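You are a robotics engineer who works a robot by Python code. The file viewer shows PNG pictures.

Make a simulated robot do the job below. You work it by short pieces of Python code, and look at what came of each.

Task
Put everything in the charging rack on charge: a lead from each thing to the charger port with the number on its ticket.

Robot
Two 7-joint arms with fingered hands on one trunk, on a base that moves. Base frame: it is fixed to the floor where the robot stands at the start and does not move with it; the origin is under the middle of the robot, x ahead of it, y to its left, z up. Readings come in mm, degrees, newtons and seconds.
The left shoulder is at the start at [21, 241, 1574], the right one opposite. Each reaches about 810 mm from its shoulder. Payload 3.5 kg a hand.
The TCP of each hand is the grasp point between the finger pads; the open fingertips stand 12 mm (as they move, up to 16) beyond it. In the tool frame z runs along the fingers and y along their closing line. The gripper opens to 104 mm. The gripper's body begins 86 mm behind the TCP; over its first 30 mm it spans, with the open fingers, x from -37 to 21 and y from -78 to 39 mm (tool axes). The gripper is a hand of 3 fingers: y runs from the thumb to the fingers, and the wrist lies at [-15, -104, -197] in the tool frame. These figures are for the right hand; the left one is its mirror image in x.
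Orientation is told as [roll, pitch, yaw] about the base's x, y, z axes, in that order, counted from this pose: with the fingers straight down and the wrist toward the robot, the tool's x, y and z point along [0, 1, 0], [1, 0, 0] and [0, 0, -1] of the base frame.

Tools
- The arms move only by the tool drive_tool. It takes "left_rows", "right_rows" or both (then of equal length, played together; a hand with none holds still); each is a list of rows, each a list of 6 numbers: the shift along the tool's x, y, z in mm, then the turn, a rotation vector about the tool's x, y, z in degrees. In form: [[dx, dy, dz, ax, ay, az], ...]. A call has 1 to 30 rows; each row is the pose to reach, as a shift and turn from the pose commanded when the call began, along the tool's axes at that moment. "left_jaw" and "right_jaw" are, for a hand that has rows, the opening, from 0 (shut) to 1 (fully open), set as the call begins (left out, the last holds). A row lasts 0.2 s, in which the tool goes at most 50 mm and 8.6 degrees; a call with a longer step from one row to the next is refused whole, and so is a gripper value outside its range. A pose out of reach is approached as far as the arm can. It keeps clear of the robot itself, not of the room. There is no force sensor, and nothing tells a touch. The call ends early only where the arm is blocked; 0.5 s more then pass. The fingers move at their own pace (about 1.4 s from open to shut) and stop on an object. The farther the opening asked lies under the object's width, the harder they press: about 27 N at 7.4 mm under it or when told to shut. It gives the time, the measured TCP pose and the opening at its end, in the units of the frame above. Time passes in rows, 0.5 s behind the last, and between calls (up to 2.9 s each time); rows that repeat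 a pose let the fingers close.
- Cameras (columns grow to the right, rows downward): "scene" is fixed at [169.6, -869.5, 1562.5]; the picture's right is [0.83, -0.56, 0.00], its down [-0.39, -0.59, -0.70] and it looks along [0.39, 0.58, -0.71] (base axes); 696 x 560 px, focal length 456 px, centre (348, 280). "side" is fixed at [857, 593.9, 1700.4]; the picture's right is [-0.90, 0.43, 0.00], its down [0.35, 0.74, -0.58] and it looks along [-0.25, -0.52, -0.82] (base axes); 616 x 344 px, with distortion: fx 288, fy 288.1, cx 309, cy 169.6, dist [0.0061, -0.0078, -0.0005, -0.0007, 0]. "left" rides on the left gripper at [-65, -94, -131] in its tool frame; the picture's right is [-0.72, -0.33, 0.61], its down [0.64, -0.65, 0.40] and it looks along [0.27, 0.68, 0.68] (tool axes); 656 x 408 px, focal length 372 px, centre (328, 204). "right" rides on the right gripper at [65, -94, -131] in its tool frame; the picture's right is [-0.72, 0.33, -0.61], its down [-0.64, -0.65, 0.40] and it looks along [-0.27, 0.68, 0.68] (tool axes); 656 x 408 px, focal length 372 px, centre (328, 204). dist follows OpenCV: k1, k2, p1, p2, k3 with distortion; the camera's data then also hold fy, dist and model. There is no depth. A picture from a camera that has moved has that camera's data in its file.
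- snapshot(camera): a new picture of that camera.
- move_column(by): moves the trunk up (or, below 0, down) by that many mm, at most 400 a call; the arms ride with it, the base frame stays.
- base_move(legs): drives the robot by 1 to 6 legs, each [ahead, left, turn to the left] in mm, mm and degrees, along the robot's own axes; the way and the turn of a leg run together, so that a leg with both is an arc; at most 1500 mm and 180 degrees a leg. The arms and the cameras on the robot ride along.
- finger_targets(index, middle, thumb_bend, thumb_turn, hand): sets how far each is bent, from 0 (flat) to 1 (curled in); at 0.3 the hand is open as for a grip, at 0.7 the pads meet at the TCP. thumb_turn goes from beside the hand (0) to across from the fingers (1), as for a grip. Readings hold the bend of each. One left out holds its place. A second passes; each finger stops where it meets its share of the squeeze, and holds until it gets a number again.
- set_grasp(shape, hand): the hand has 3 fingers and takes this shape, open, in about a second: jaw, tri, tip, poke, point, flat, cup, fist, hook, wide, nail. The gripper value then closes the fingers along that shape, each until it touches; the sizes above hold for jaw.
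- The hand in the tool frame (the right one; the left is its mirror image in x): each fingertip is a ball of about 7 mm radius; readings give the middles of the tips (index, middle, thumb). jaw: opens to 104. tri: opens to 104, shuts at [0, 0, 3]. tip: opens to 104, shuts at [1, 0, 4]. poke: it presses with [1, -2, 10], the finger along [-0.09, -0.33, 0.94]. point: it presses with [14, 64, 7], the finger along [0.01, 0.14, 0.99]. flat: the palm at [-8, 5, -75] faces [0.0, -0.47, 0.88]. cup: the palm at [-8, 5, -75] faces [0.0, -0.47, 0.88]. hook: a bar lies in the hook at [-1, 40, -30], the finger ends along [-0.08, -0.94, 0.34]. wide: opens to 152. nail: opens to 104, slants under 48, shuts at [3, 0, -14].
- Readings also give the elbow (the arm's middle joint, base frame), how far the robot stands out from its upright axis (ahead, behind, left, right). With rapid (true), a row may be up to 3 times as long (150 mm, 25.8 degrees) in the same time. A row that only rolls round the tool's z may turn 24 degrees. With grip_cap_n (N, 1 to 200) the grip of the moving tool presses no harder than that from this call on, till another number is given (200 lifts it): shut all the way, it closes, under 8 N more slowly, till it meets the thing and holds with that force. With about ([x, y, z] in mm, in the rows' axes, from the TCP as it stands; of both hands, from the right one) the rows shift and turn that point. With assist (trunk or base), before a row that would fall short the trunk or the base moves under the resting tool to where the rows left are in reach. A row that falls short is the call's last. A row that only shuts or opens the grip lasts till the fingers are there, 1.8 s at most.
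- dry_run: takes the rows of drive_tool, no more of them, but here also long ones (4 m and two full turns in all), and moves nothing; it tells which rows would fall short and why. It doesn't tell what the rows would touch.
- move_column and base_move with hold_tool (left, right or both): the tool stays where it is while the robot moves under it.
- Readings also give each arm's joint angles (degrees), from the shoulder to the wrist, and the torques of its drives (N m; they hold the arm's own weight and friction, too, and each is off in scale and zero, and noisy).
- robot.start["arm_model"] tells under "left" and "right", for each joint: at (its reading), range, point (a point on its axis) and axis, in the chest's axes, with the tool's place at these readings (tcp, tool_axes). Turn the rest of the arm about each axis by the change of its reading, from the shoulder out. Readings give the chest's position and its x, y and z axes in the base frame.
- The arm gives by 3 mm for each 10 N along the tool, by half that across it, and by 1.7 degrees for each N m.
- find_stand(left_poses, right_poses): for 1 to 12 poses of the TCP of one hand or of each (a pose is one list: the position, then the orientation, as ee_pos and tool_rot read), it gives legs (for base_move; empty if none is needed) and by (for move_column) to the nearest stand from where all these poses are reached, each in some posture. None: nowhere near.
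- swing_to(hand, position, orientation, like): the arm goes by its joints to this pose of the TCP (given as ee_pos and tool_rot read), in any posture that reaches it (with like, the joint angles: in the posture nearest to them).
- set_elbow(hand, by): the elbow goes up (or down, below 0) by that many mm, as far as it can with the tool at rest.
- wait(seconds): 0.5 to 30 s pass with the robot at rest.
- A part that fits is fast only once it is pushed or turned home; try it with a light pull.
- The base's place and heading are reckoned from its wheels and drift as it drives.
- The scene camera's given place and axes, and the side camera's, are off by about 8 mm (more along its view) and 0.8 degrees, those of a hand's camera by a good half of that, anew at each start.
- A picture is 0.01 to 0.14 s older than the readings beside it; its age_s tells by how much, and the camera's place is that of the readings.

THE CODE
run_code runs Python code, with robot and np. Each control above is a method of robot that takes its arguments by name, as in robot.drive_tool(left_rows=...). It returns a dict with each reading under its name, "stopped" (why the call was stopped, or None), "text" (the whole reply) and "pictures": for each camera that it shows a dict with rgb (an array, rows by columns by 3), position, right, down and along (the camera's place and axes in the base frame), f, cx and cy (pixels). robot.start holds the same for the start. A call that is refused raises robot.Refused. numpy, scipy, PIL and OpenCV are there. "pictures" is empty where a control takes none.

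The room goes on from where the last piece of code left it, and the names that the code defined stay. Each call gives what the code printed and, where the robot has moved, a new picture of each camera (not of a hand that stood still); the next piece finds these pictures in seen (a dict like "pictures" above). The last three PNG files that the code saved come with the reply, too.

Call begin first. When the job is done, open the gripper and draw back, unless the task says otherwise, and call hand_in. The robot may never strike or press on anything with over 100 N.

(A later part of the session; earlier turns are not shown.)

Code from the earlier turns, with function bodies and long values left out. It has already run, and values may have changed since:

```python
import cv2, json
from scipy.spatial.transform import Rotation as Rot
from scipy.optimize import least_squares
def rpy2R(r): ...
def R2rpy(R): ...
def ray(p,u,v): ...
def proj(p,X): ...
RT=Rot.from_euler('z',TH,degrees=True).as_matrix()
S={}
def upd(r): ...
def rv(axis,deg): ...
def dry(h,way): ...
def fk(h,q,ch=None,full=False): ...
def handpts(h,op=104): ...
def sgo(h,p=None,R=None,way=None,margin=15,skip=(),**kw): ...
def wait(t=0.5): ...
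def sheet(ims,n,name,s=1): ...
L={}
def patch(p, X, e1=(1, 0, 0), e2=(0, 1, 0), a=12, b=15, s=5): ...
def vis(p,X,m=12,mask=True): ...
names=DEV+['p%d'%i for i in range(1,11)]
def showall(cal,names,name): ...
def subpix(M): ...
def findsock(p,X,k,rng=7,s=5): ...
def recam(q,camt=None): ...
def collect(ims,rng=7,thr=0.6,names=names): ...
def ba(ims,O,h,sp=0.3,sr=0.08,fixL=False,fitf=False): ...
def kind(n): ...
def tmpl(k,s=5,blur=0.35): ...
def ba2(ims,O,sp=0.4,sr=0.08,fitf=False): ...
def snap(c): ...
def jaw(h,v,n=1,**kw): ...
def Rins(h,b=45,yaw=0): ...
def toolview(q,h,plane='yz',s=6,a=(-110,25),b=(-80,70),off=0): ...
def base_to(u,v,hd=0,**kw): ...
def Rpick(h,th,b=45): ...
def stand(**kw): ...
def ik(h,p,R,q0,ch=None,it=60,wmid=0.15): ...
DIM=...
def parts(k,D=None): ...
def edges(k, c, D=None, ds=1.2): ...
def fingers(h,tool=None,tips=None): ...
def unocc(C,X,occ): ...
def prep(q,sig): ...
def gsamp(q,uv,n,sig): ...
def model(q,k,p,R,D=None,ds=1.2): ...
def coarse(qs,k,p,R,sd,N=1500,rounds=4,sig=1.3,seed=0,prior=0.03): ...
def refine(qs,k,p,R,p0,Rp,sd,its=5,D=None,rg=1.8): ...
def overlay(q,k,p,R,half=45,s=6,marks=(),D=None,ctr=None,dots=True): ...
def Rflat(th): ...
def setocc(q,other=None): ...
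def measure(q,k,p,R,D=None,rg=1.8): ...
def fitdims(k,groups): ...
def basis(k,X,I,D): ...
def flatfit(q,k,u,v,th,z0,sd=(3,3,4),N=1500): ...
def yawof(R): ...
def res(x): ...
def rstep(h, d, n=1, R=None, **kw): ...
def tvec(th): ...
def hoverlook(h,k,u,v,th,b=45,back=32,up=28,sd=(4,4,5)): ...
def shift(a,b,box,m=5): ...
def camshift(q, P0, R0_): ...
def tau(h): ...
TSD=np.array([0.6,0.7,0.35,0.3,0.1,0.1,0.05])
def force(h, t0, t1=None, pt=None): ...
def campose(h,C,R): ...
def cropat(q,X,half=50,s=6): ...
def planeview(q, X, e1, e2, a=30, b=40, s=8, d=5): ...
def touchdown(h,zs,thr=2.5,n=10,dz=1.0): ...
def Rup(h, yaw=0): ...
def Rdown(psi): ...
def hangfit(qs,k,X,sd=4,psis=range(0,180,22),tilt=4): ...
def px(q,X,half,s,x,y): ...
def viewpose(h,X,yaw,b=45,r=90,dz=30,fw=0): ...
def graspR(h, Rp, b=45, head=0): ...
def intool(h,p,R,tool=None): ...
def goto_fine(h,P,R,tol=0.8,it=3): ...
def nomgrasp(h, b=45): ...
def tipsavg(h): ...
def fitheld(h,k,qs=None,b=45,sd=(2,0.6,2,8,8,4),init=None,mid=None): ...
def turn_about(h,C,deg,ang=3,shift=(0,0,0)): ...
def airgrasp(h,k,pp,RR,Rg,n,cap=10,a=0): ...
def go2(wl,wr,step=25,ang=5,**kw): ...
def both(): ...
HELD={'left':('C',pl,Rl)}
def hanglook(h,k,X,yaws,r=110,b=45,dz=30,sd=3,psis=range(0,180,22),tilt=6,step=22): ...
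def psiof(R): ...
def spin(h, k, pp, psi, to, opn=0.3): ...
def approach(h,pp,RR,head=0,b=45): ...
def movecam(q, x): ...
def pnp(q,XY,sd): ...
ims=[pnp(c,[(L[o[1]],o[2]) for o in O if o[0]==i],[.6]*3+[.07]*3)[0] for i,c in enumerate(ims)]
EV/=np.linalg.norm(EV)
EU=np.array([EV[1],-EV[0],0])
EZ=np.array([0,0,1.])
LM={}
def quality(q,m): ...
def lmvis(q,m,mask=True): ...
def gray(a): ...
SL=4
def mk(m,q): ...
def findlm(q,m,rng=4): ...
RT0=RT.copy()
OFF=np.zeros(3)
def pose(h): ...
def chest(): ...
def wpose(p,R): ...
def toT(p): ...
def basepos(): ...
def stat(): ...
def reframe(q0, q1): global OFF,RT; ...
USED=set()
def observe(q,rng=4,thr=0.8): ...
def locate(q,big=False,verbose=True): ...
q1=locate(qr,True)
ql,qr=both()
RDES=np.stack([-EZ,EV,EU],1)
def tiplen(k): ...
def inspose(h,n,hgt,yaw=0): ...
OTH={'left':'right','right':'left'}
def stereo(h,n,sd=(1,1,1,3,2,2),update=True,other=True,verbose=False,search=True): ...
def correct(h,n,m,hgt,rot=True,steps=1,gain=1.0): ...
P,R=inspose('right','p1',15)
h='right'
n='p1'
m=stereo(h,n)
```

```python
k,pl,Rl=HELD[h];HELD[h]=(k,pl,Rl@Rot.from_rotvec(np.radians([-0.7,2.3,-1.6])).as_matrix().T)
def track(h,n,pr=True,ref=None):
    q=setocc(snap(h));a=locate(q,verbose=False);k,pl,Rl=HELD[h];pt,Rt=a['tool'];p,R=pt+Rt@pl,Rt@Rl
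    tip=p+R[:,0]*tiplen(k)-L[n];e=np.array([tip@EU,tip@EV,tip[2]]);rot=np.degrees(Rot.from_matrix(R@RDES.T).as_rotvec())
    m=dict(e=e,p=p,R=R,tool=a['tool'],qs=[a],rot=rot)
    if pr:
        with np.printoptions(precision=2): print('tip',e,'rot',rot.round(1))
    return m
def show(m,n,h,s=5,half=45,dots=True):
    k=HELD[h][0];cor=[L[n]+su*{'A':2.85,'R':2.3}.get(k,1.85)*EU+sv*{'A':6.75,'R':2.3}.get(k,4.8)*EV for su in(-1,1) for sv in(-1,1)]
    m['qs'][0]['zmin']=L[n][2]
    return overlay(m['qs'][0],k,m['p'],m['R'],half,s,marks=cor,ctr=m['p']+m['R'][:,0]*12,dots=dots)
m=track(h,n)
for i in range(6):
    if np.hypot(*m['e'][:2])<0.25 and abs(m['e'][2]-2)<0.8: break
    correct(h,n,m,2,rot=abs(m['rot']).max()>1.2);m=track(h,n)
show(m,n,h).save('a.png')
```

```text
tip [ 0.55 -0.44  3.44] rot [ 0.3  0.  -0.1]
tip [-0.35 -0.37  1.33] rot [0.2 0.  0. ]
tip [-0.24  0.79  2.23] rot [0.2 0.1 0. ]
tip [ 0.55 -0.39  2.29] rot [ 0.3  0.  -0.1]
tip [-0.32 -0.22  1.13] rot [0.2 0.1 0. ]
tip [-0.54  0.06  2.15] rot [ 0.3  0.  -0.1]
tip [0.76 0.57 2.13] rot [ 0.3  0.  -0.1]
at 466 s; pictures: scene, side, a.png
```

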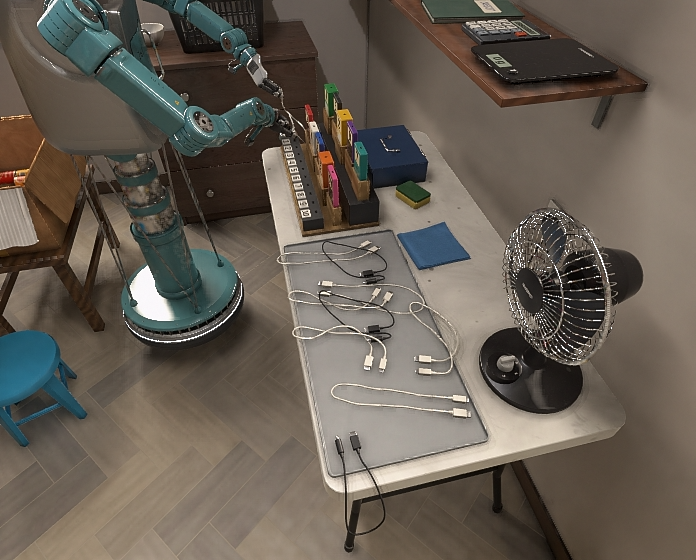

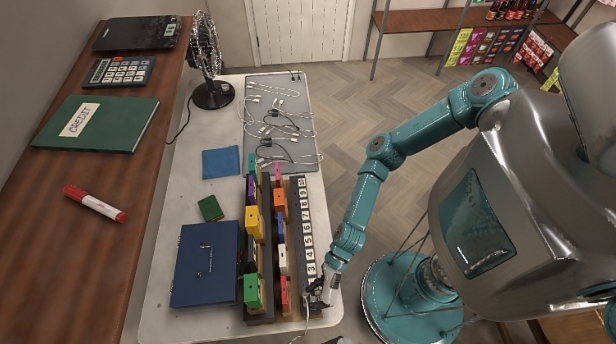

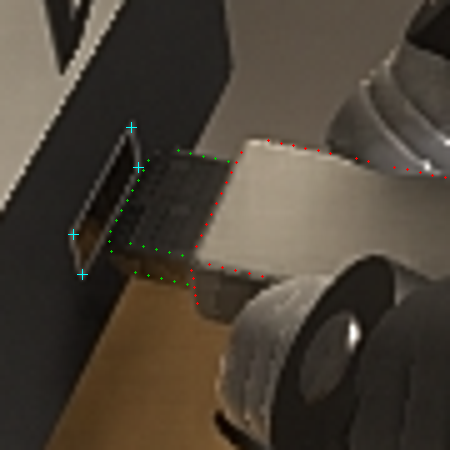

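```python
for i in range(3): wait(0.5);m=track(h,n)
print('zero moves')
for i in range(3): rstep(h,[0,0,0]);m=track(h,n)
print('servo')
for i in range(5):
    if np.hypot(*m['e'][:2])<0.3 and abs(m['e'][2]-2)<0.8: break
    correct(h,n,m,2,rot=False,gain=0.6);wait(0.5);m=track(h,n)
```

```text
tip [0.71 0.8  2.19] rot [ 0.3  0.  -0. ]
tip [0.68 0.7  2.15] rot [ 0.3  0.  -0.1]
tip [0.69 0.68 2.16] rot [ 0.3  0.  -0.1]
zero moves
tip [0.7  0.67 2.15] rot [ 0.3  0.  -0.1]
tip [0.69 0.7  2.17] rot [ 0.3  0.  -0.1]
tip [0.67 0.69 2.16] rot [ 0.3  0.  -0.1]
servo
tip [ 0.45 -0.31  2.06] rot [ 0.3  0.  -0.1]
tip [ 0.35 -0.19  0.97] rot [0.2 0.1 0. ]
tip [-0.6  -0.06  1.9 ] rot [0.2 0.1 0. ]
tip [0.62 0.79 1.93] rot [0.2 0.1 0. ]
tip [ 0.51 -0.3   2.91] rot [ 0.3  0.  -0. ]
at 474 s; pictures: scene, side
```

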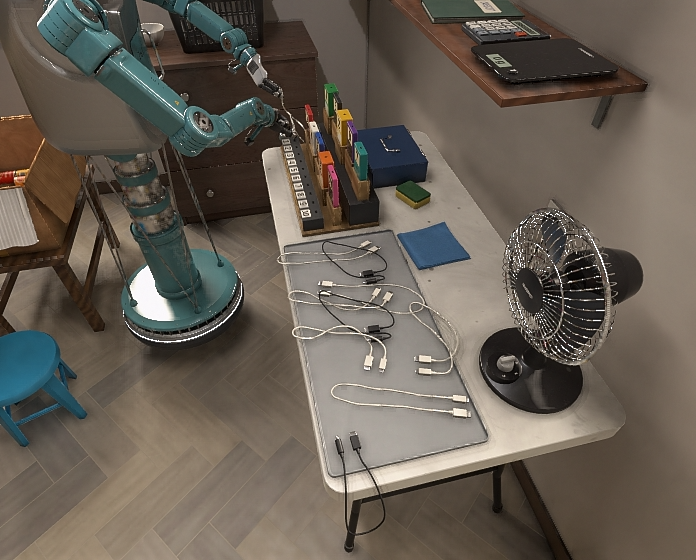

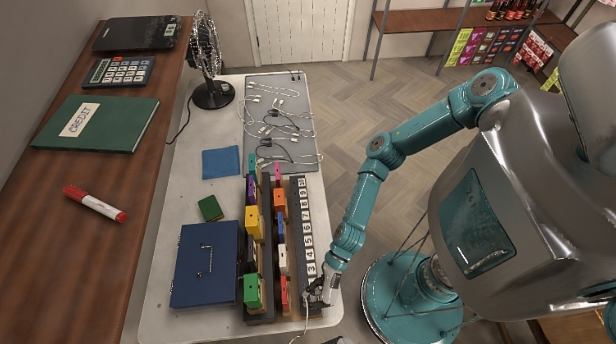

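```python
def plugbox(q,h):
    k,pl,Rl=HELD[h];pt,Rt=q['tool'];p,R=pt+Rt@pl,Rt@Rl
    uv=proj(q,p+np.array([[a,w,n_] for a in(2,12) for w in(-DIM[k]['hw'],DIM[k]['hw']) for n_ in(-4.5,4.5)])@R.T)
    return (int(uv[:,0].min()),int(uv[:,1].min())-1,int(uv[:,0].max())+1,int(uv[:,1].max())-4)
q0=m['qs'][0];bx=plugbox(q0,h);o=[show(m,n,h,4)]
rstep(h,-0.25*EU+0.15*EV-EZ*1.0);t0=tau(h);m=track(h,n)
for i in range(12):
    rstep(h,-EZ*1.5);F=force(h,t0);m=track(h,n,False);sl=shift(q0,m['qs'][0],bx,8)
    with np.printoptions(precision=2): print(m['e'],m['rot'].round(1),F.round(1),sl,S[h+'_opening'])
    if i%2==1: o.append(show(m,n,h,4))
    if F[2]>9 or np.hypot(*sl[:2])>3: break
o.append(show(m,n,h,4));sheet(o,4,'a.png')
```

```text
tip [-0.52  0.04  1.94] rot [0.2 0.1 0. ]
[ 0.5  -0.24  0.62] [0.3 0.1 0.1] [ 0.6 -0.3  0.2] [1.22 2.49 0.88] 9.0
[ 0.43  0.13 -0.65] [0.3 0.1 0. ] [ 3.4  3.2 -1.3] [1.65 2.62 0.86] 9.0
at 476 s; pictures: scene, right, side, a.png
```

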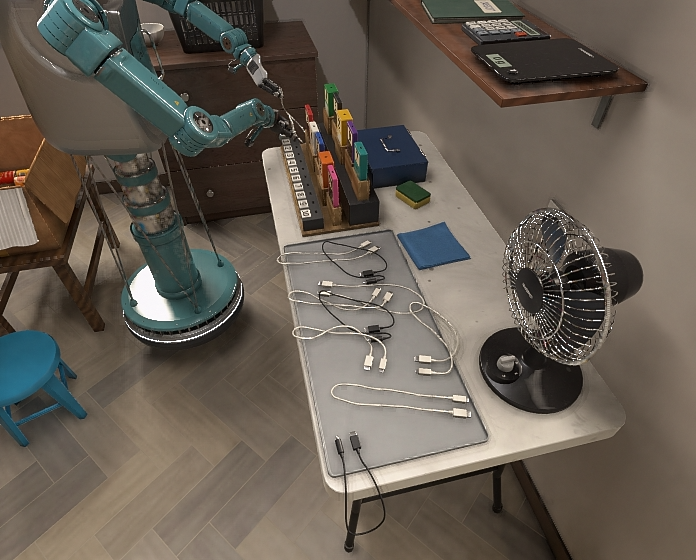

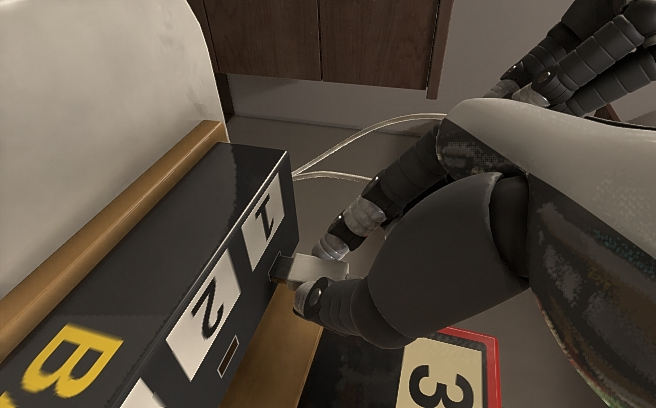

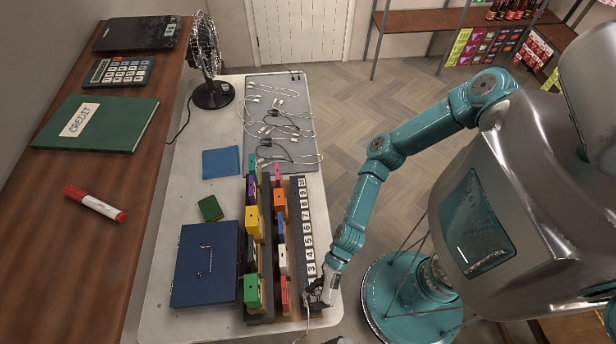

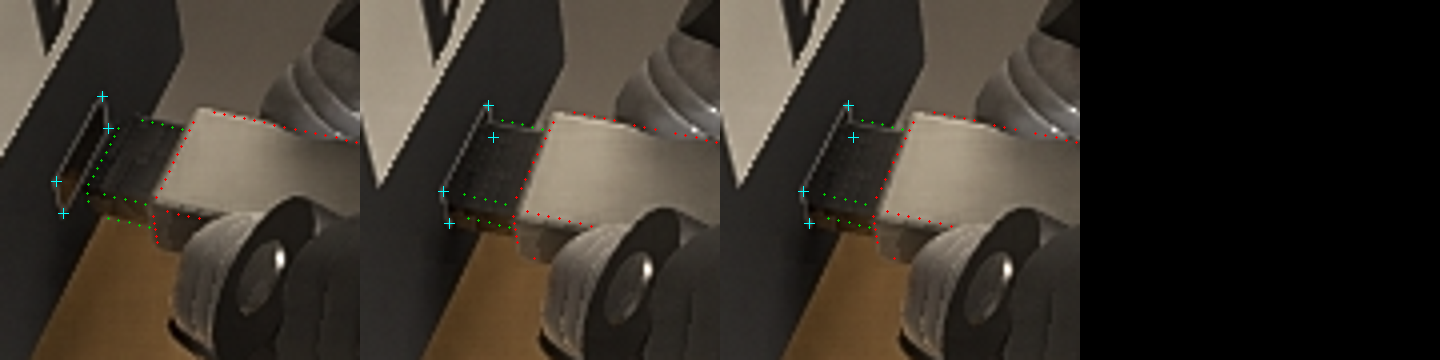

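```python
o=[]
for i in range(12):
    rstep(h,-EZ*1.5);F=force(h,t0);m=track(h,n,False);sl=shift(q0,m['qs'][0],bx,10)
    with np.printoptions(precision=2): print(m['e'],m['rot'].round(1),F.round(1),sl,S[h+'_opening'])
    o.append(show(m,n,h,4))
    if F[2]>10 or np.hypot(*sl[:2])>8 or m['e'][2]<-11: break
sheet(o,4,'a.png')
```

```text
[ 0.25  0.47 -1.24] [0.3 0.  0. ] [0.9 1.  2.8] [1.17 2.9  0.89] 9.0
[-0.18  0.33 -2.59] [-0.  -0.1  0.1] [ 4.9  4.5 -0.5] [0.99 1.95 0.92] 8.9
[-0.15  0.54 -3.18] [-0.1 -0.1  0.1] [2.4 1.4 3.2] [1.08 2.03 0.91] 8.9
[-0.22  0.59 -3.58] [-0.1 -0.1  0.1] [6.8 5.6 0.1] [1.47 2.45 0.89] 8.9
[-0.14  0.59 -3.93] [-0.1 -0.1  0.2] [5.4 4.8 2.7] [1.74 2.06 0.89] 8.9
[-0.27  0.64 -4.87] [ 0.  -0.2  0.2] [5.5 5.4 3.2] [2.05 2.28 0.89] 8.9
[-0.09  0.82 -6.  ] [ 0.1 -0.4  0.2] [8.5 7.9 2.4] [2.08 1.99 0.88] 8.1
[-0.07  1.01 -6.74] [ 0.1 -0.3  0.2] [7.2 6.4 5.3] [2.28 2.17 0.86] 7.8
[ 0.02  0.84 -9.63] [-0.1 -0.3  0.1] [5.  4.1 5.3] [2.01 1.9  0.87] 7.8
locate: too few ['l1']
[ -0.09   0.89 -11.3 ] [ 0.3 -0.2  0.2] [6.8 5.8 4.5] [2.1  1.97 0.86] 7.8
at 481 s; pictures: scene, right, side, a.png
```

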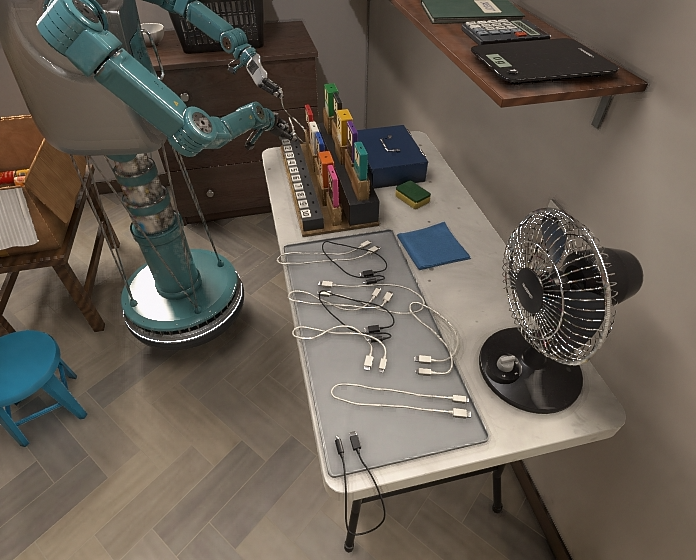

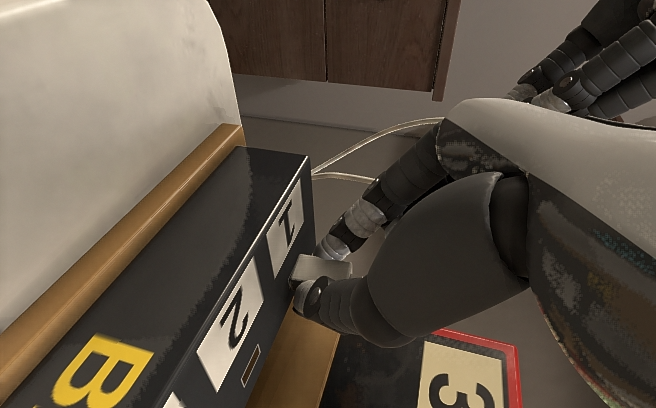

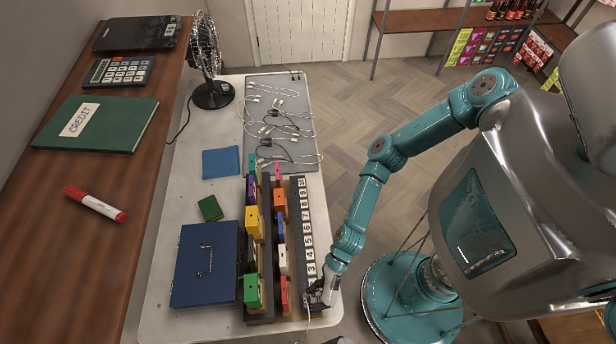

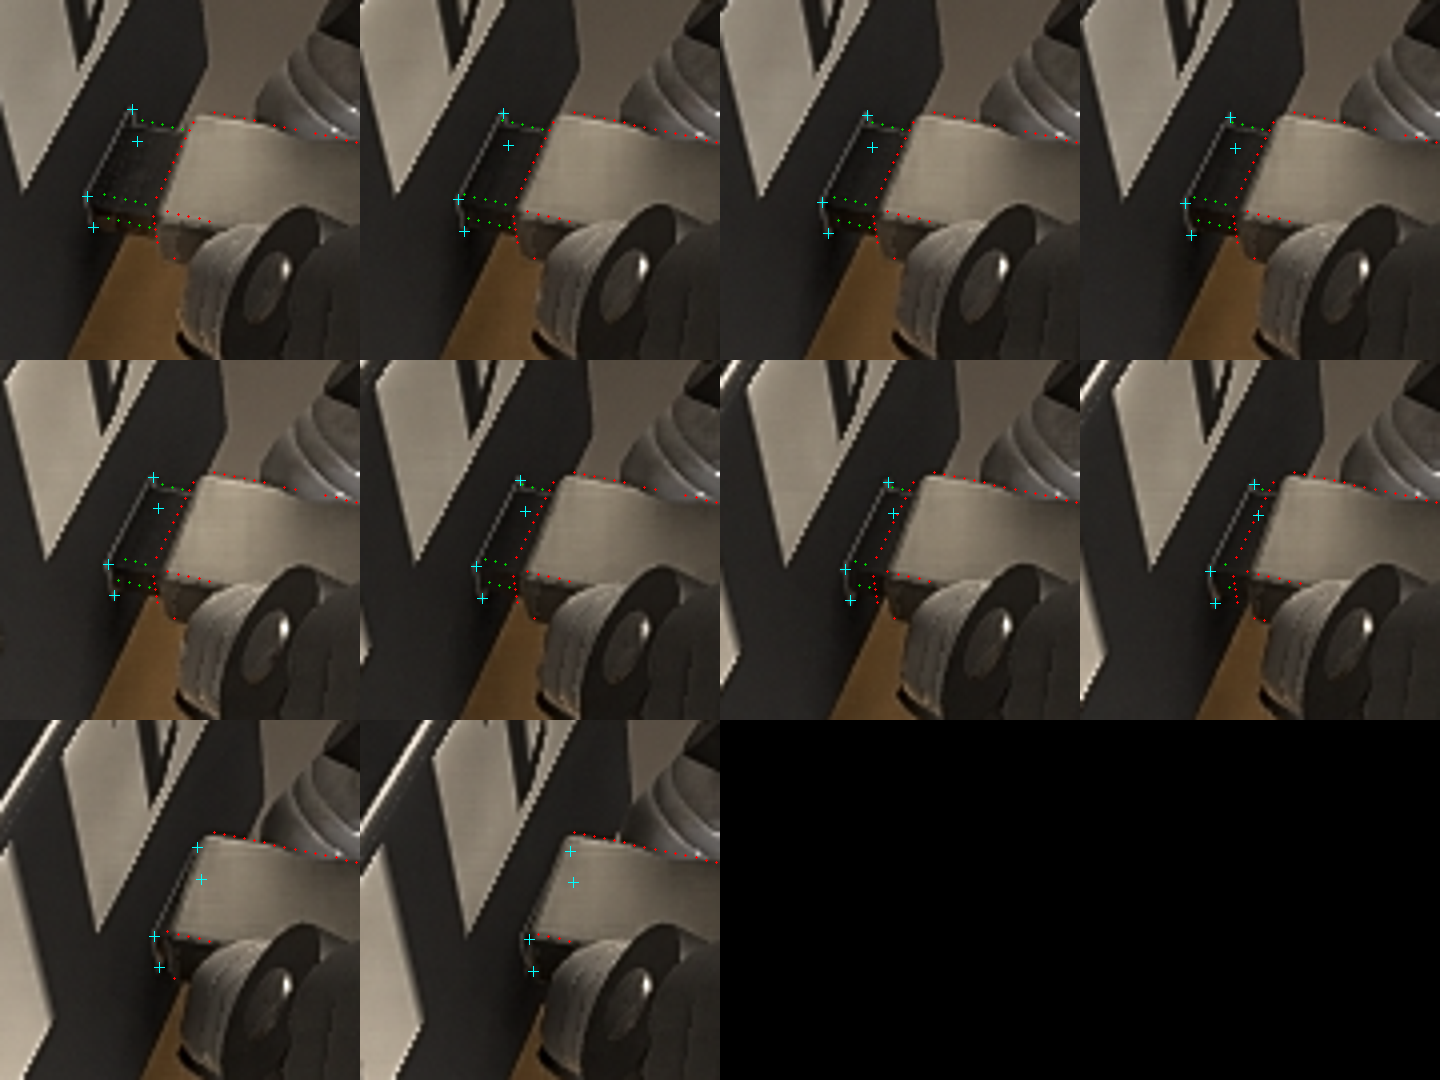

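```python
o=[]
for i in range(4):
    rstep(h,-EZ*1.5);F=force(h,t0);m=track(h,n,False);sl=shift(q0,m['qs'][0],bx,12)
    with np.printoptions(precision=2): print(m['e'],pose(h)[0],F.round(1),(tau(h)-t0).round(2),sl,S[h+'_opening'])
    o.append(show(m,n,h,4,dots=False))
    if F[2]>10 or np.hypot(*sl[:2])>6: break
o.append(cropat(snap('left'),L[n]+[0,0,8],45,4));sheet(o,5,'a.png')
```

```text
locate: too few ['l1']
[  0.05   0.85 -11.59] [579.03 690.51 803.8 ] [8.8 7.2 4.6] [-3.4   2.7  -4.21 -2.42  0.88 -2.1   0.29] [2.24 2.06 0.84] 7.8
locate: too few ['l1']
[  0.73   1.11 -11.85] [579.57 689.43 804.9 ] [8.7 5.8 7.3] [-4.37  2.33 -5.14 -2.82  1.06 -2.28  0.31] [1.82 1.81 0.76] 8.1
locate: too few ['l1']
[  0.74   0.95 -12.82] [578.31 689.36 802.  ] [8.1 5.7 8.3] [-4.42  2.6  -5.37 -3.21  1.08 -2.44  0.27] [2.12 1.87 0.66] 8.1
locate: too few ['l1']
[  0.23   0.98 -13.28] [579.13 690.55 802.1 ] [8.1 5.8 8.2] [-4.35  2.74 -5.07 -3.28  1.09 -2.43  0.32] [6.5  2.17 0.52] 8.1
at 484 s; pictures: scene, right, side, a.png
```

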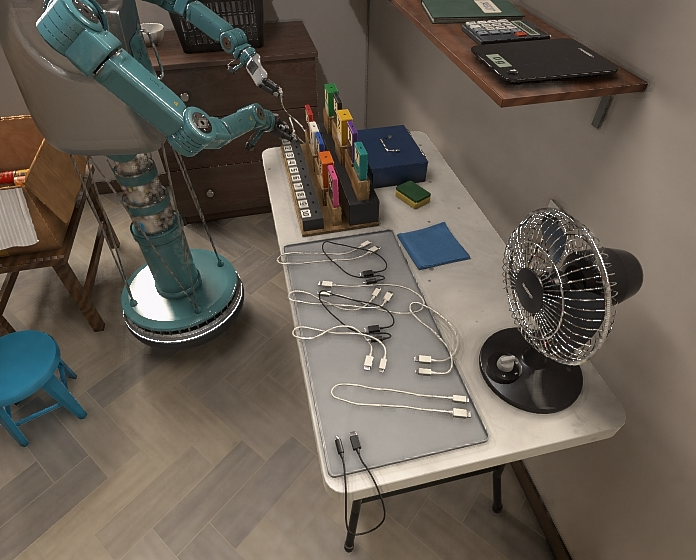

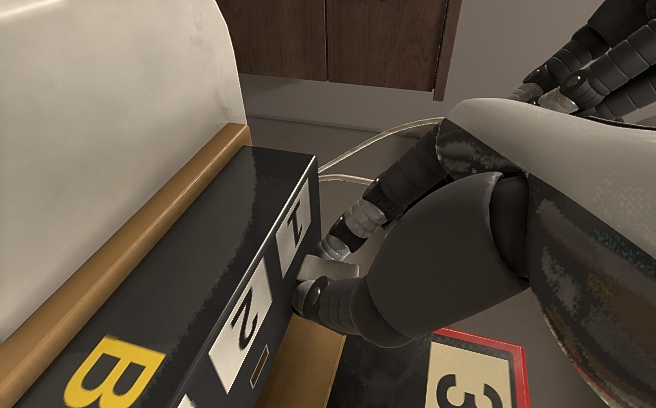

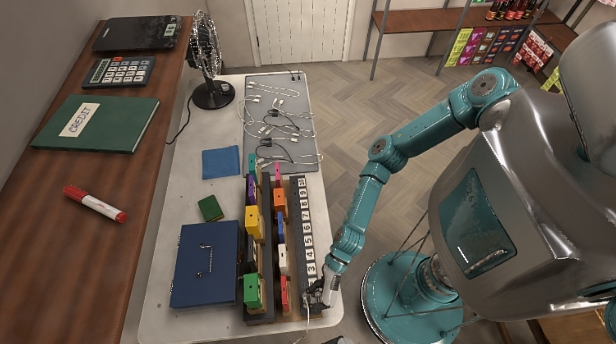

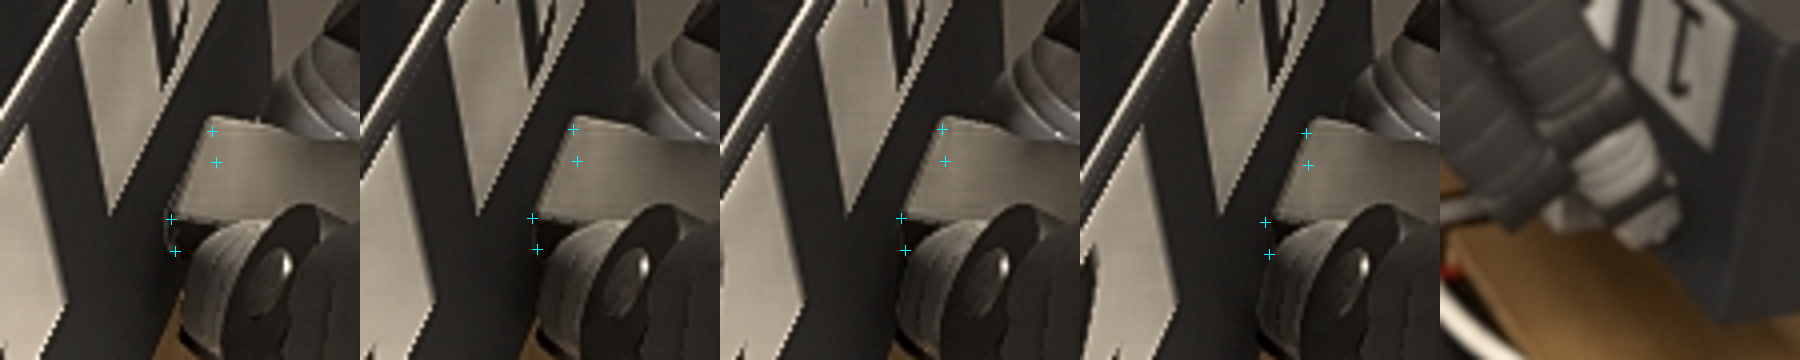

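```python
def fz(h,t0):
    # vertical force alone, mainly from the elbow and wrist drives
    p,R,pts,ax=fk(h,S[h+'_joint angles'],None,True);J=(np.cross(ax,p-pts)/1000)[:,2]/TSD;d=(tau(h)-t0)/TSD
    return float(-(J@d)/(J@J))
print(fz(h,t0));o=[];up=0
for i in range(12):
    rstep(h,EZ*1.5);up+=1.5;f=fz(h,t0);print(round(f,1),end=' ')
    if f<-3.5: break
q=snap(h);o.append(cropat(q,L[n]+[0,0,8],45,4))
for i in range(10):
    rstep(h,-EZ*1.5);f=fz(h,t0);print(round(f,1),end=' ')
    if f>8: break
rstep(h,EZ*3.5);print(fz(h,t0))
jaw(h,0.24,n=3);rstep(h,pose(h)[1]@[0,0,-45],4);wait(0.5);USED.add('p1')
def seat(h,n,k,qs=None):
    qs=qs or [locate(setocc(snap(h)),verbose=False)]
    p0=L[n]+EZ*DIM[k]['hl'];sd=[1.5,.2,.2,.5,.5,.5]
    for x in qs: x['zmin']=L[n][2]+1.5
    p,R,s_=coarse(qs,k,p0,RDES,sd,N=600,rounds=3);p,R,inf=refine(qs,k,p,R,p0,RDES,sd);print('seat',n,'gap %.2f'%(p[2]-p0[2]),inf['rms'],inf['n'])
    return [overlay(x,k,p,R,45,4) for x in qs]
o+=seat(h,n,'A');sheet(o,2,'a.png')
```

```text
14.566353822356895
13.2 11.4 9.8 6.5 6.4 4.0 2.7 -0.7 -2.5 -5.5 -5.8 -4.2 -3.0 2.0 5.2 6.7 9.6 6.1654891322203405
seat p1 gap -1.78 0.24 50
at 496 s; pictures: scene, right, side, a.png
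```

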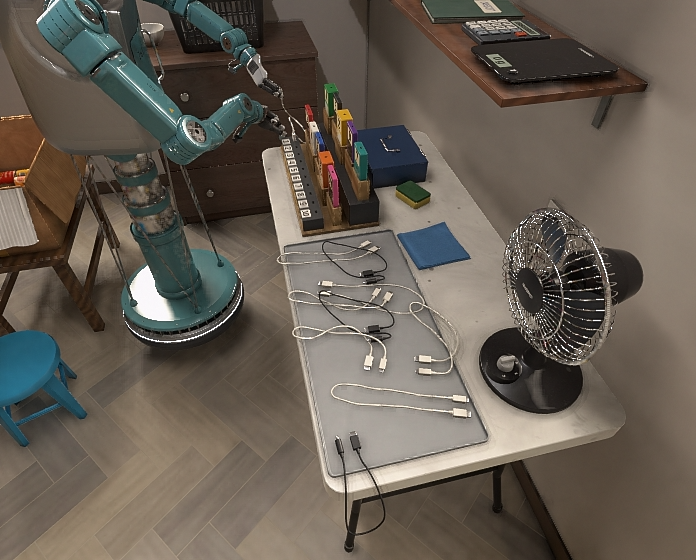

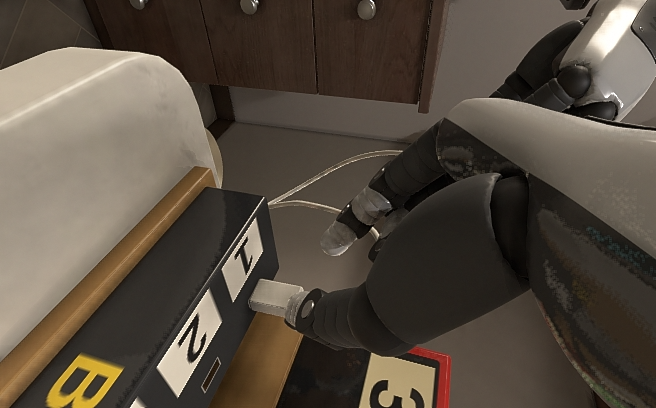

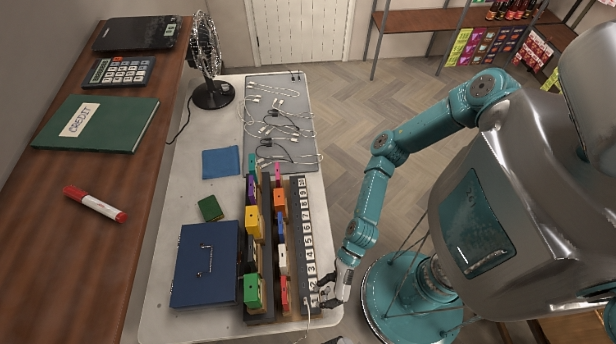

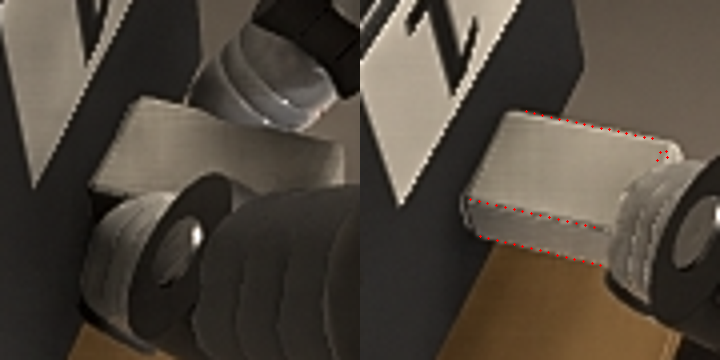

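```python
def obspose(h,n,dv=135,dz=75,du=-25):
    s=1 if h=='right' else -1
    return L[n]+[du,-s*dv,dz],Rins(h)
sgo('right',way=[([520,640,900],Rins('right')),([560,440,980],Rins('right')),obspose('right','white')])
h='left';n='white';P,R=inspose(h,n,15)
sgo(h,way=[([600,820,980],R),([672,780,1020],R),([672,680,1040],R),([660,590,1020],R),(P+[0,0,40],R),(P,R)],step=15,margin=5,skip=('front',));wait(1)
m=stereo(h,n,verbose=True);sheet(m['o'],2,'a.png')
```

```text
go err right 4.1 0.3
loc left [-0.1  0.8 -0.7] yaw -0.25 8 bad [] sd [0.17, 0.11, 0.15]
loc right [ 0.8 -1.9 -0.9] yaw -0.13 14 bad [] sd [0.15, 0.05, 0.09]
tip [ 0.39  0.09 14.18] rot [-0.3  1.6 -3.5] slip [ 0.4 -0.4  0.8  3.2  1.7 -0.2] rms 0.48 89
at 507 s; pictures: scene, right, left, side, a.png
```

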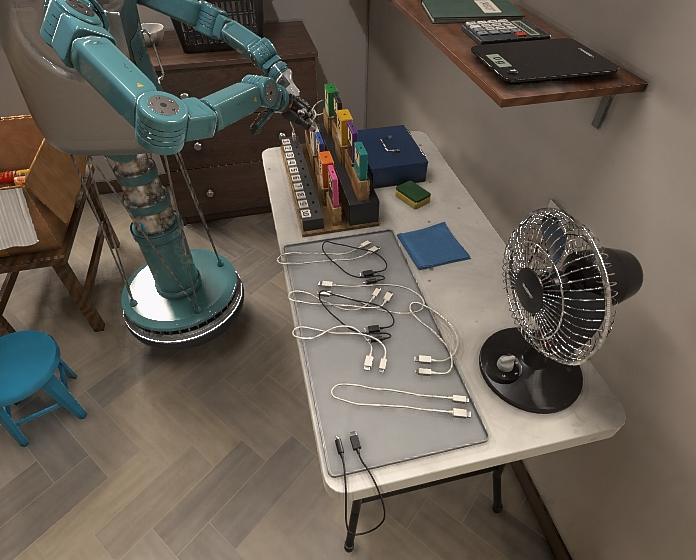

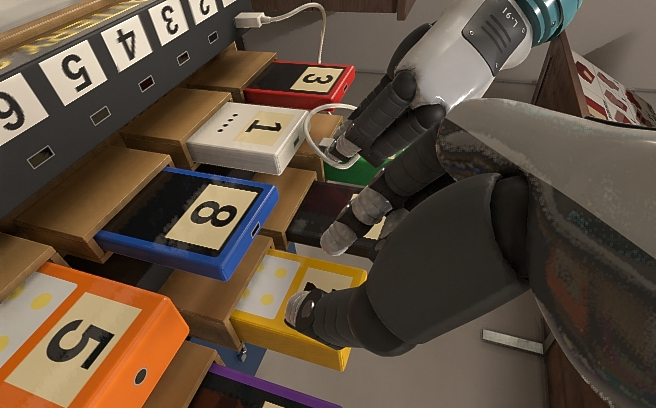

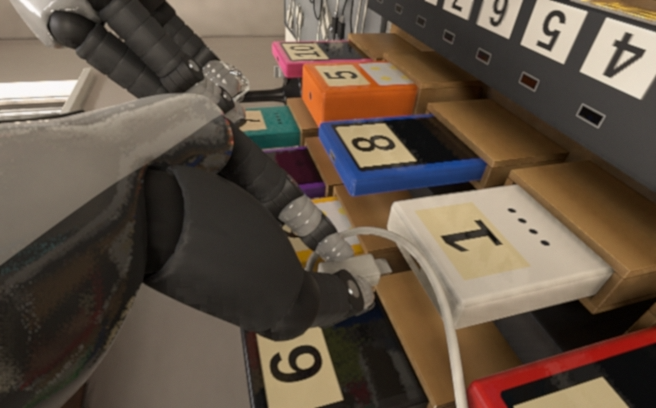

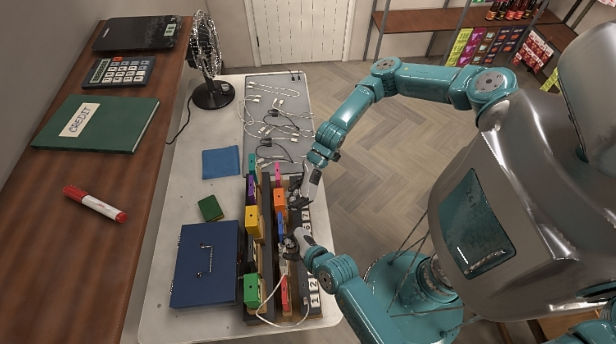

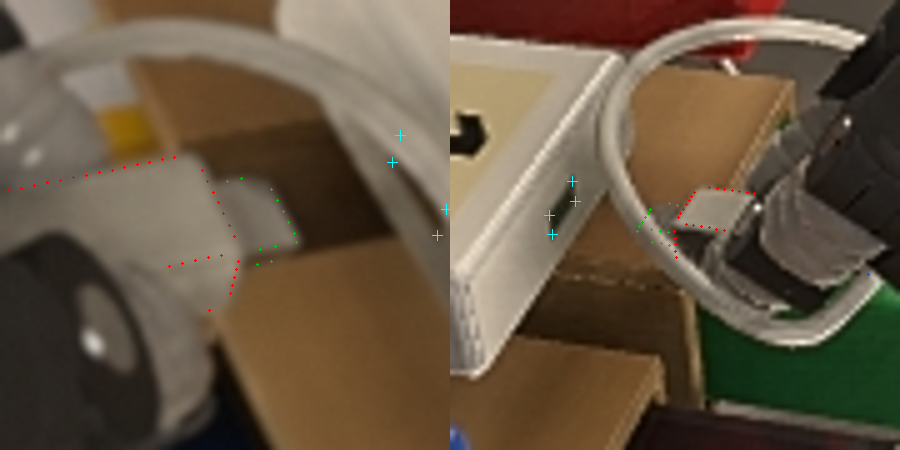

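```python
P,R=inspose(h,n,15)
sgo('right',*obspose('right',n,150,85,-40))
sgo(h,way=[(P+[0,0,70],R),(P+[-50,0,70],R),(P+[-50,0,5],R),(P+[-15,0,5],R),(P,R)],step=12,margin=5,skip=('front',));wait(1)
m=stereo(h,n);sheet(m['o'],2,'a.png')
```

```text
tip [ 0.05  0.69 16.12] rot [ 0.7  0.1 -1.2] slip [ 0.1 -0.2  0.   1.2  0.   0.6] rms 0.44 89
at 514 s; pictures: scene, right, left, side, a.png
```

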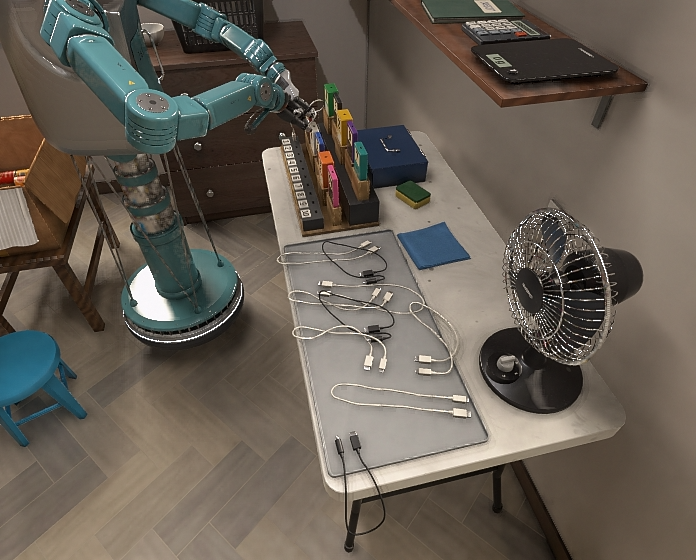

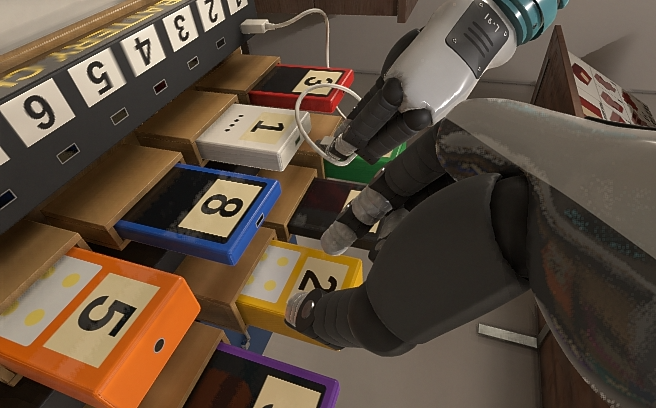

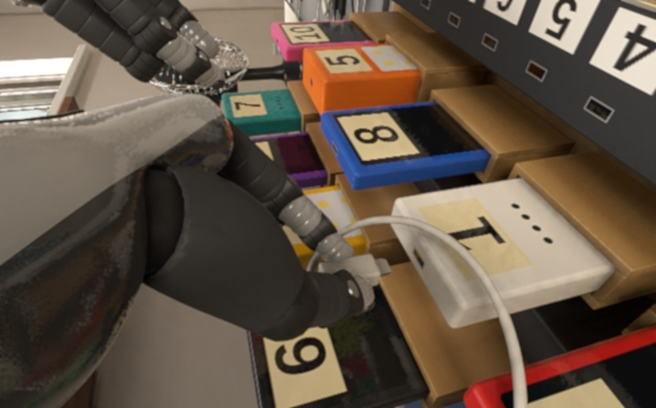

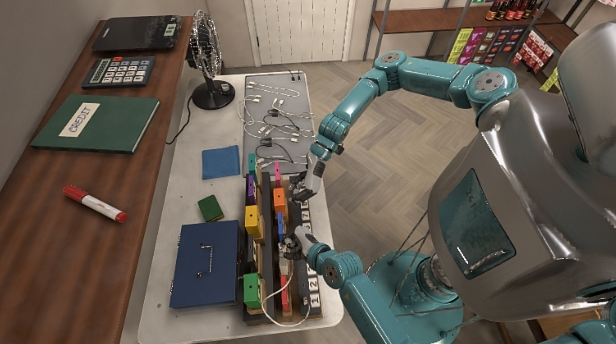

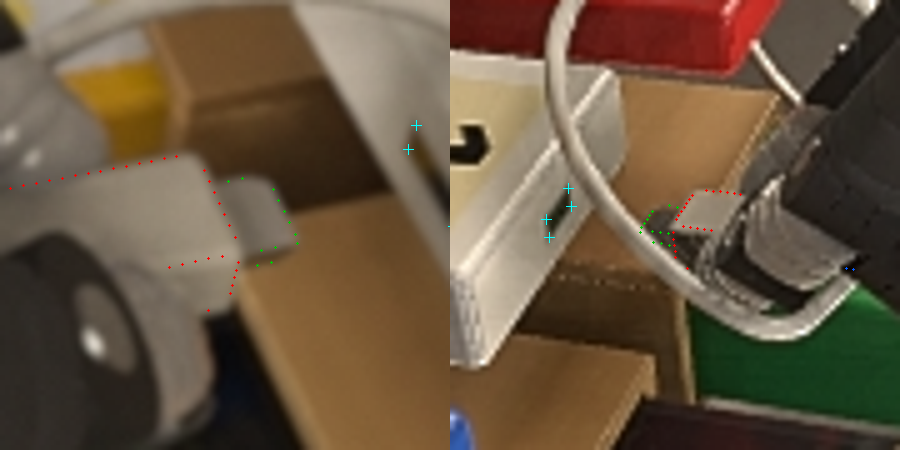

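```python
def observe(q,rng=4,thr=0.8):
    XY=[];N=[]
    for n,m in LM.items():
        if not lmvis(q,m,False) or quality(q,m)<0.25: continue
        c=np.array([m['X']+sa*m['a']*.8*m['e1']+sb*m['b']*.8*EV for sa in(-1,0,1) for sb in(-1,0,1)])
        if not unocc(q['position'],c,q.get('occ')).all(): continue
        Y,s_=findlm(q,m,rng)
        if s_>thr: XY.append((m['X'],proj(q,Y)));N.append(n)
    if rng<=5:
      for n in names:
        d=q['position']-L[n]
        if n in USED or not vis(q,L[n],12,False) or d[2]/np.linalg.norm(d)<0.3 or not unocc(q['position'],L[n]+np.array([[0,9,0],[0,-9,0]]),q.get('occ')).all(): continue
        Y,s_=findsock(q,L[n],kind(n),min(rng,3))
        if s_>0.65: XY.append((L[n],proj(q,Y)));N.append(n)
    return XY,N
def locate(q,big=False,verbose=True):
    q1=q
    if big:
        XY,N=observe(q,22,0.75);X=np.array([a[0] for a in XY]);UV=np.array([a[1] for a in XY]);q0={k:q[k] for k in('tool','hand','f','cx','cy')}
        r=least_squares(lambda x:np.r_[((proj(movecam(q0,[x[0],x[1],0,0,0,x[2]]),X)-UV)/1).ravel(),x/[20,20,1]],np.zeros(3),loss='soft_l1');q1=movecam(q,[r.x[0],r.x[1],0,0,0,r.x[2]])
    qb=q1
    for it in range(2):
        XY,N=observe(q1,4 if it==0 else 2)
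        if len(XY)<1: q1=dict(q1);q1['nlm']=0;return q1
        q1,x,e,sd=pnp(qb,XY,[1.5,1.5,1,.1,.1,.3])
    q1['nlm']=len(N);q1['sd']=sd[:3]
    if verbose: print('loc',q['hand'],q1['tool'][0]-q['tool'][0],'yaw %.2f'%np.degrees(Rot.from_matrix(q1['tool'][1]@q['tool'][1].T).as_rotvec()[2]),len(N),'bad',[n for n,a in zip(N,e) if a>.5],'sd',sd[:3].round(2).tolist())
    return q1
def fmt(a,p=1): return '['+' '.join('%.*f'%(p,x) for x in a)+']'
def insert(h,n,m,fmax=11,bias=(0,0)):
    k=HELD[h][0];tl=DIM[k]['tl'];bias=np.array(bias,float);o=[]
    correct(h,n,m,5,steps=2);m=track(h,n,False);log=[fmt(m['e'])]
    for i in range(6):
        e=m['e'][:2]-bias
        if np.hypot(*e)<0.55 and m['e'][2]<3.2: break
        if abs(m['rot'][:2]).max()>1.3: correct(h,n,m,3)
        else: rstep(h,-0.7*(e[0]*EU+e[1]*EV)+EZ*(2.2-m['e'][2]))
        m=track(h,n,False);log.append(fmt(m['e']))
    print('aim',' '.join(log),'lm',m['qs'][0]['nlm']);q0=m['qs'][0];bx=plugbox(q0,h);t0=tau(h);o.append(show(m,n,h,4));log=[];ok=False;hi=0
    for i in range(22):
        e=m['e'][:2]-bias;lat=-0.4*(e[0]*EU+e[1]*EV)*(np.hypot(*e)>0.5)*(m['qs'][0]['nlm']>=2)
        rstep(h,lat-EZ*1.5);f=fz(h,t0);m=track(h,n,False);sl=shift(q0,m['qs'][0],bx,12);z=m['e'][2]
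        log.append('%s f%.0f s%s'%(fmt(m['e']),f,fmt(sl[:2],0)))
        if z>-2.2 and (f>6.5 or (np.hypot(*sl[:2])>5 and sl[2]>.7)): print('JAM at the mouth');break
        if z<-tl-0.8 and f>fmax: hi+=1
        if hi>=2 or z<-tl-4.5: ok=True;break
        if f>fmax+6: print('high force');break
    print(' | '.join(log));o.append(show(m,n,h,4,dots=False))
    return ok,t0,m,o
def release(h,n,t0,opn=0.24,back=45):
    k=HELD[h][0]
    for i in range(8):
        if fz(h,t0)<4: break
        rstep(h,EZ*2)
    jaw(h,opn if k=='A' else opn-0.03,n=3);rstep(h,pose(h)[1]@[0,0,-back],4);wait(0.5);USED.add(n)
def seat(h,n,k,qs=None):
    qs=qs or [locate(setocc(snap(h)),verbose=False)]
    p0=L[n]+EZ*DIM[k]['hl'];sd=[1.5,.2,.2,.5*(k!='R'),.5,.5]
    for x in qs: x['zmin']=L[n][2]-0.1
    p,R,s_=coarse(qs,k,p0,RDES,sd,N=600,rounds=3);p,R,inf=refine(qs,k,p,R,p0,RDES,sd);print('seat',n,'gap %.2f'%(p[2]-p0[2]),inf['rms'],inf['n'])
    return [overlay(x,k,p0,RDES,45,4) for x in qs]
ok,t0,m,o=insert(h,n,m);print(ok);o.append(cropat(snap('right'),L[n]+[0,0,8],45,4));sheet(o,3,'a.png')
```

```text
aim [0.3 0.7 3.9] [0.1 -0.3 3.0] lm 9
[0.2 -0.4 1.0] f-0 s[-0 -0] | [-0.6 0.3 -0.6] f2 s[-1 -0] | [0.1 -0.1 -1.6] f3 s[-1 0] | [-0.3 -0.6 -2.7] f4 s[-2 1] | [0.4 -0.8 -4.3] f6 s[-3 1] | [0.1 -1.3 -5.7] f6 s[-3 2] | [-0.8 -0.9 -6.1] f8 s[-4 2] | [-0.2 -0.4 -7.7] f7 s[-4 2] | [-0.7 -0.1 -8.6] f8 s[-5 1] | [-0.1 -0.1 -9.0] f10 s[-5 1] | [0.6 -0.4 -9.8] f10 s[-6 2] | [0.1 -0.2 -10.3] f11 s[-8 1] | [-0.0 -0.3 -11.2] f12 s[-10 1]
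True
at 522 s; pictures: scene, left, side, a.png
```

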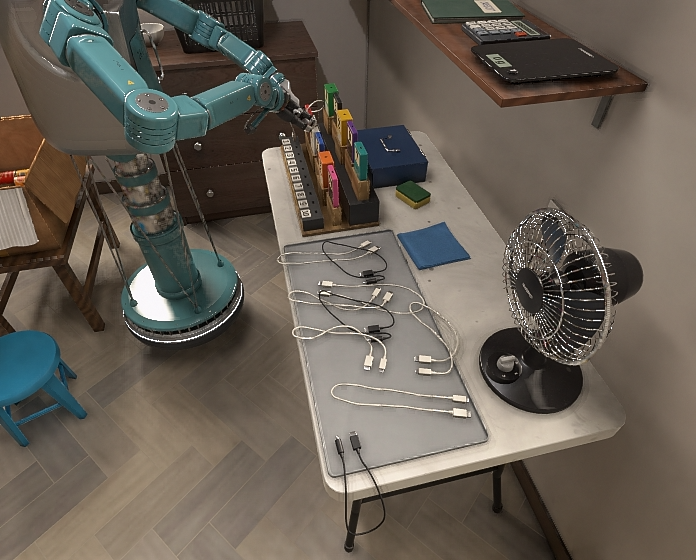

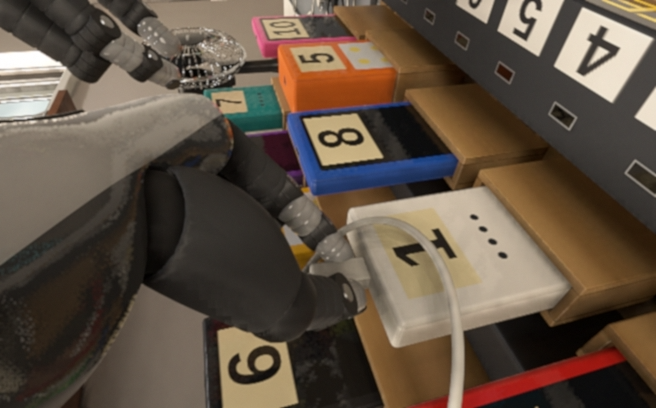

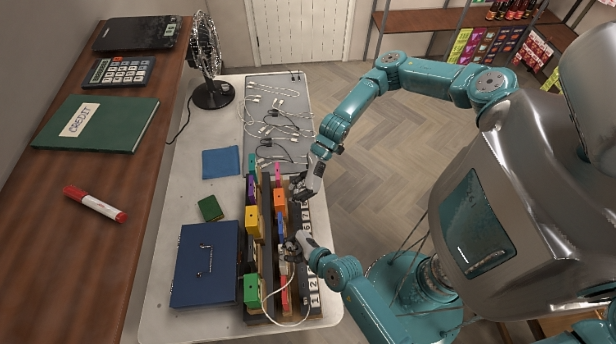

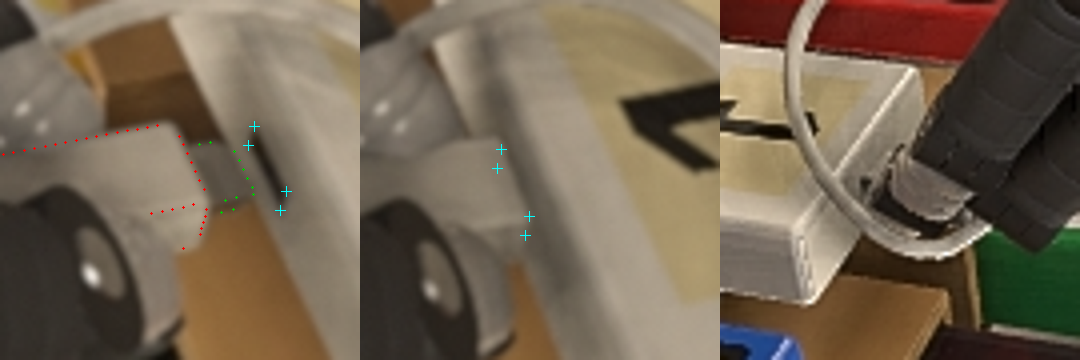

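```python
def pulltest(h,t0,pull=-3.5,push=9):
    log=[];z0=pose(h)[0][2]
    for i in range(12):
        rstep(h,EZ*1.6);f=fz(h,t0);log.append(f)
        if f<pull: break
    held=f<pull;rise=pose(h)[0][2]-z0
    for i in range(14):
        rstep(h,-EZ*1.6);f=fz(h,t0);log.append(f)
        if f>push: break
    print('pull',held,'rise %.1f'%rise,fmt(log,0),'end dz %.1f'%(pose(h)[0][2]-z0));return held
pulltest(h,t0);release(h,n,t0);rstep(h,[-10,0,25],2);wait(.5)
ql,qr=both();o=seat(h,n,'C',[locate(ql,verbose=False),locate(qr,verbose=False)]);sheet(o,2,'a.png',1.5)
```

```text
pull False rise 11.3 [11 9 7 5 3 1 -2 -3 -2 -3 -3 -3 -3 -3 -3 -2 -3 0 3 5 7 8 10] end dz 1.1
seat white gap 0.60 0.42 199
at 540 s; pictures: scene, left, side, a.png
```

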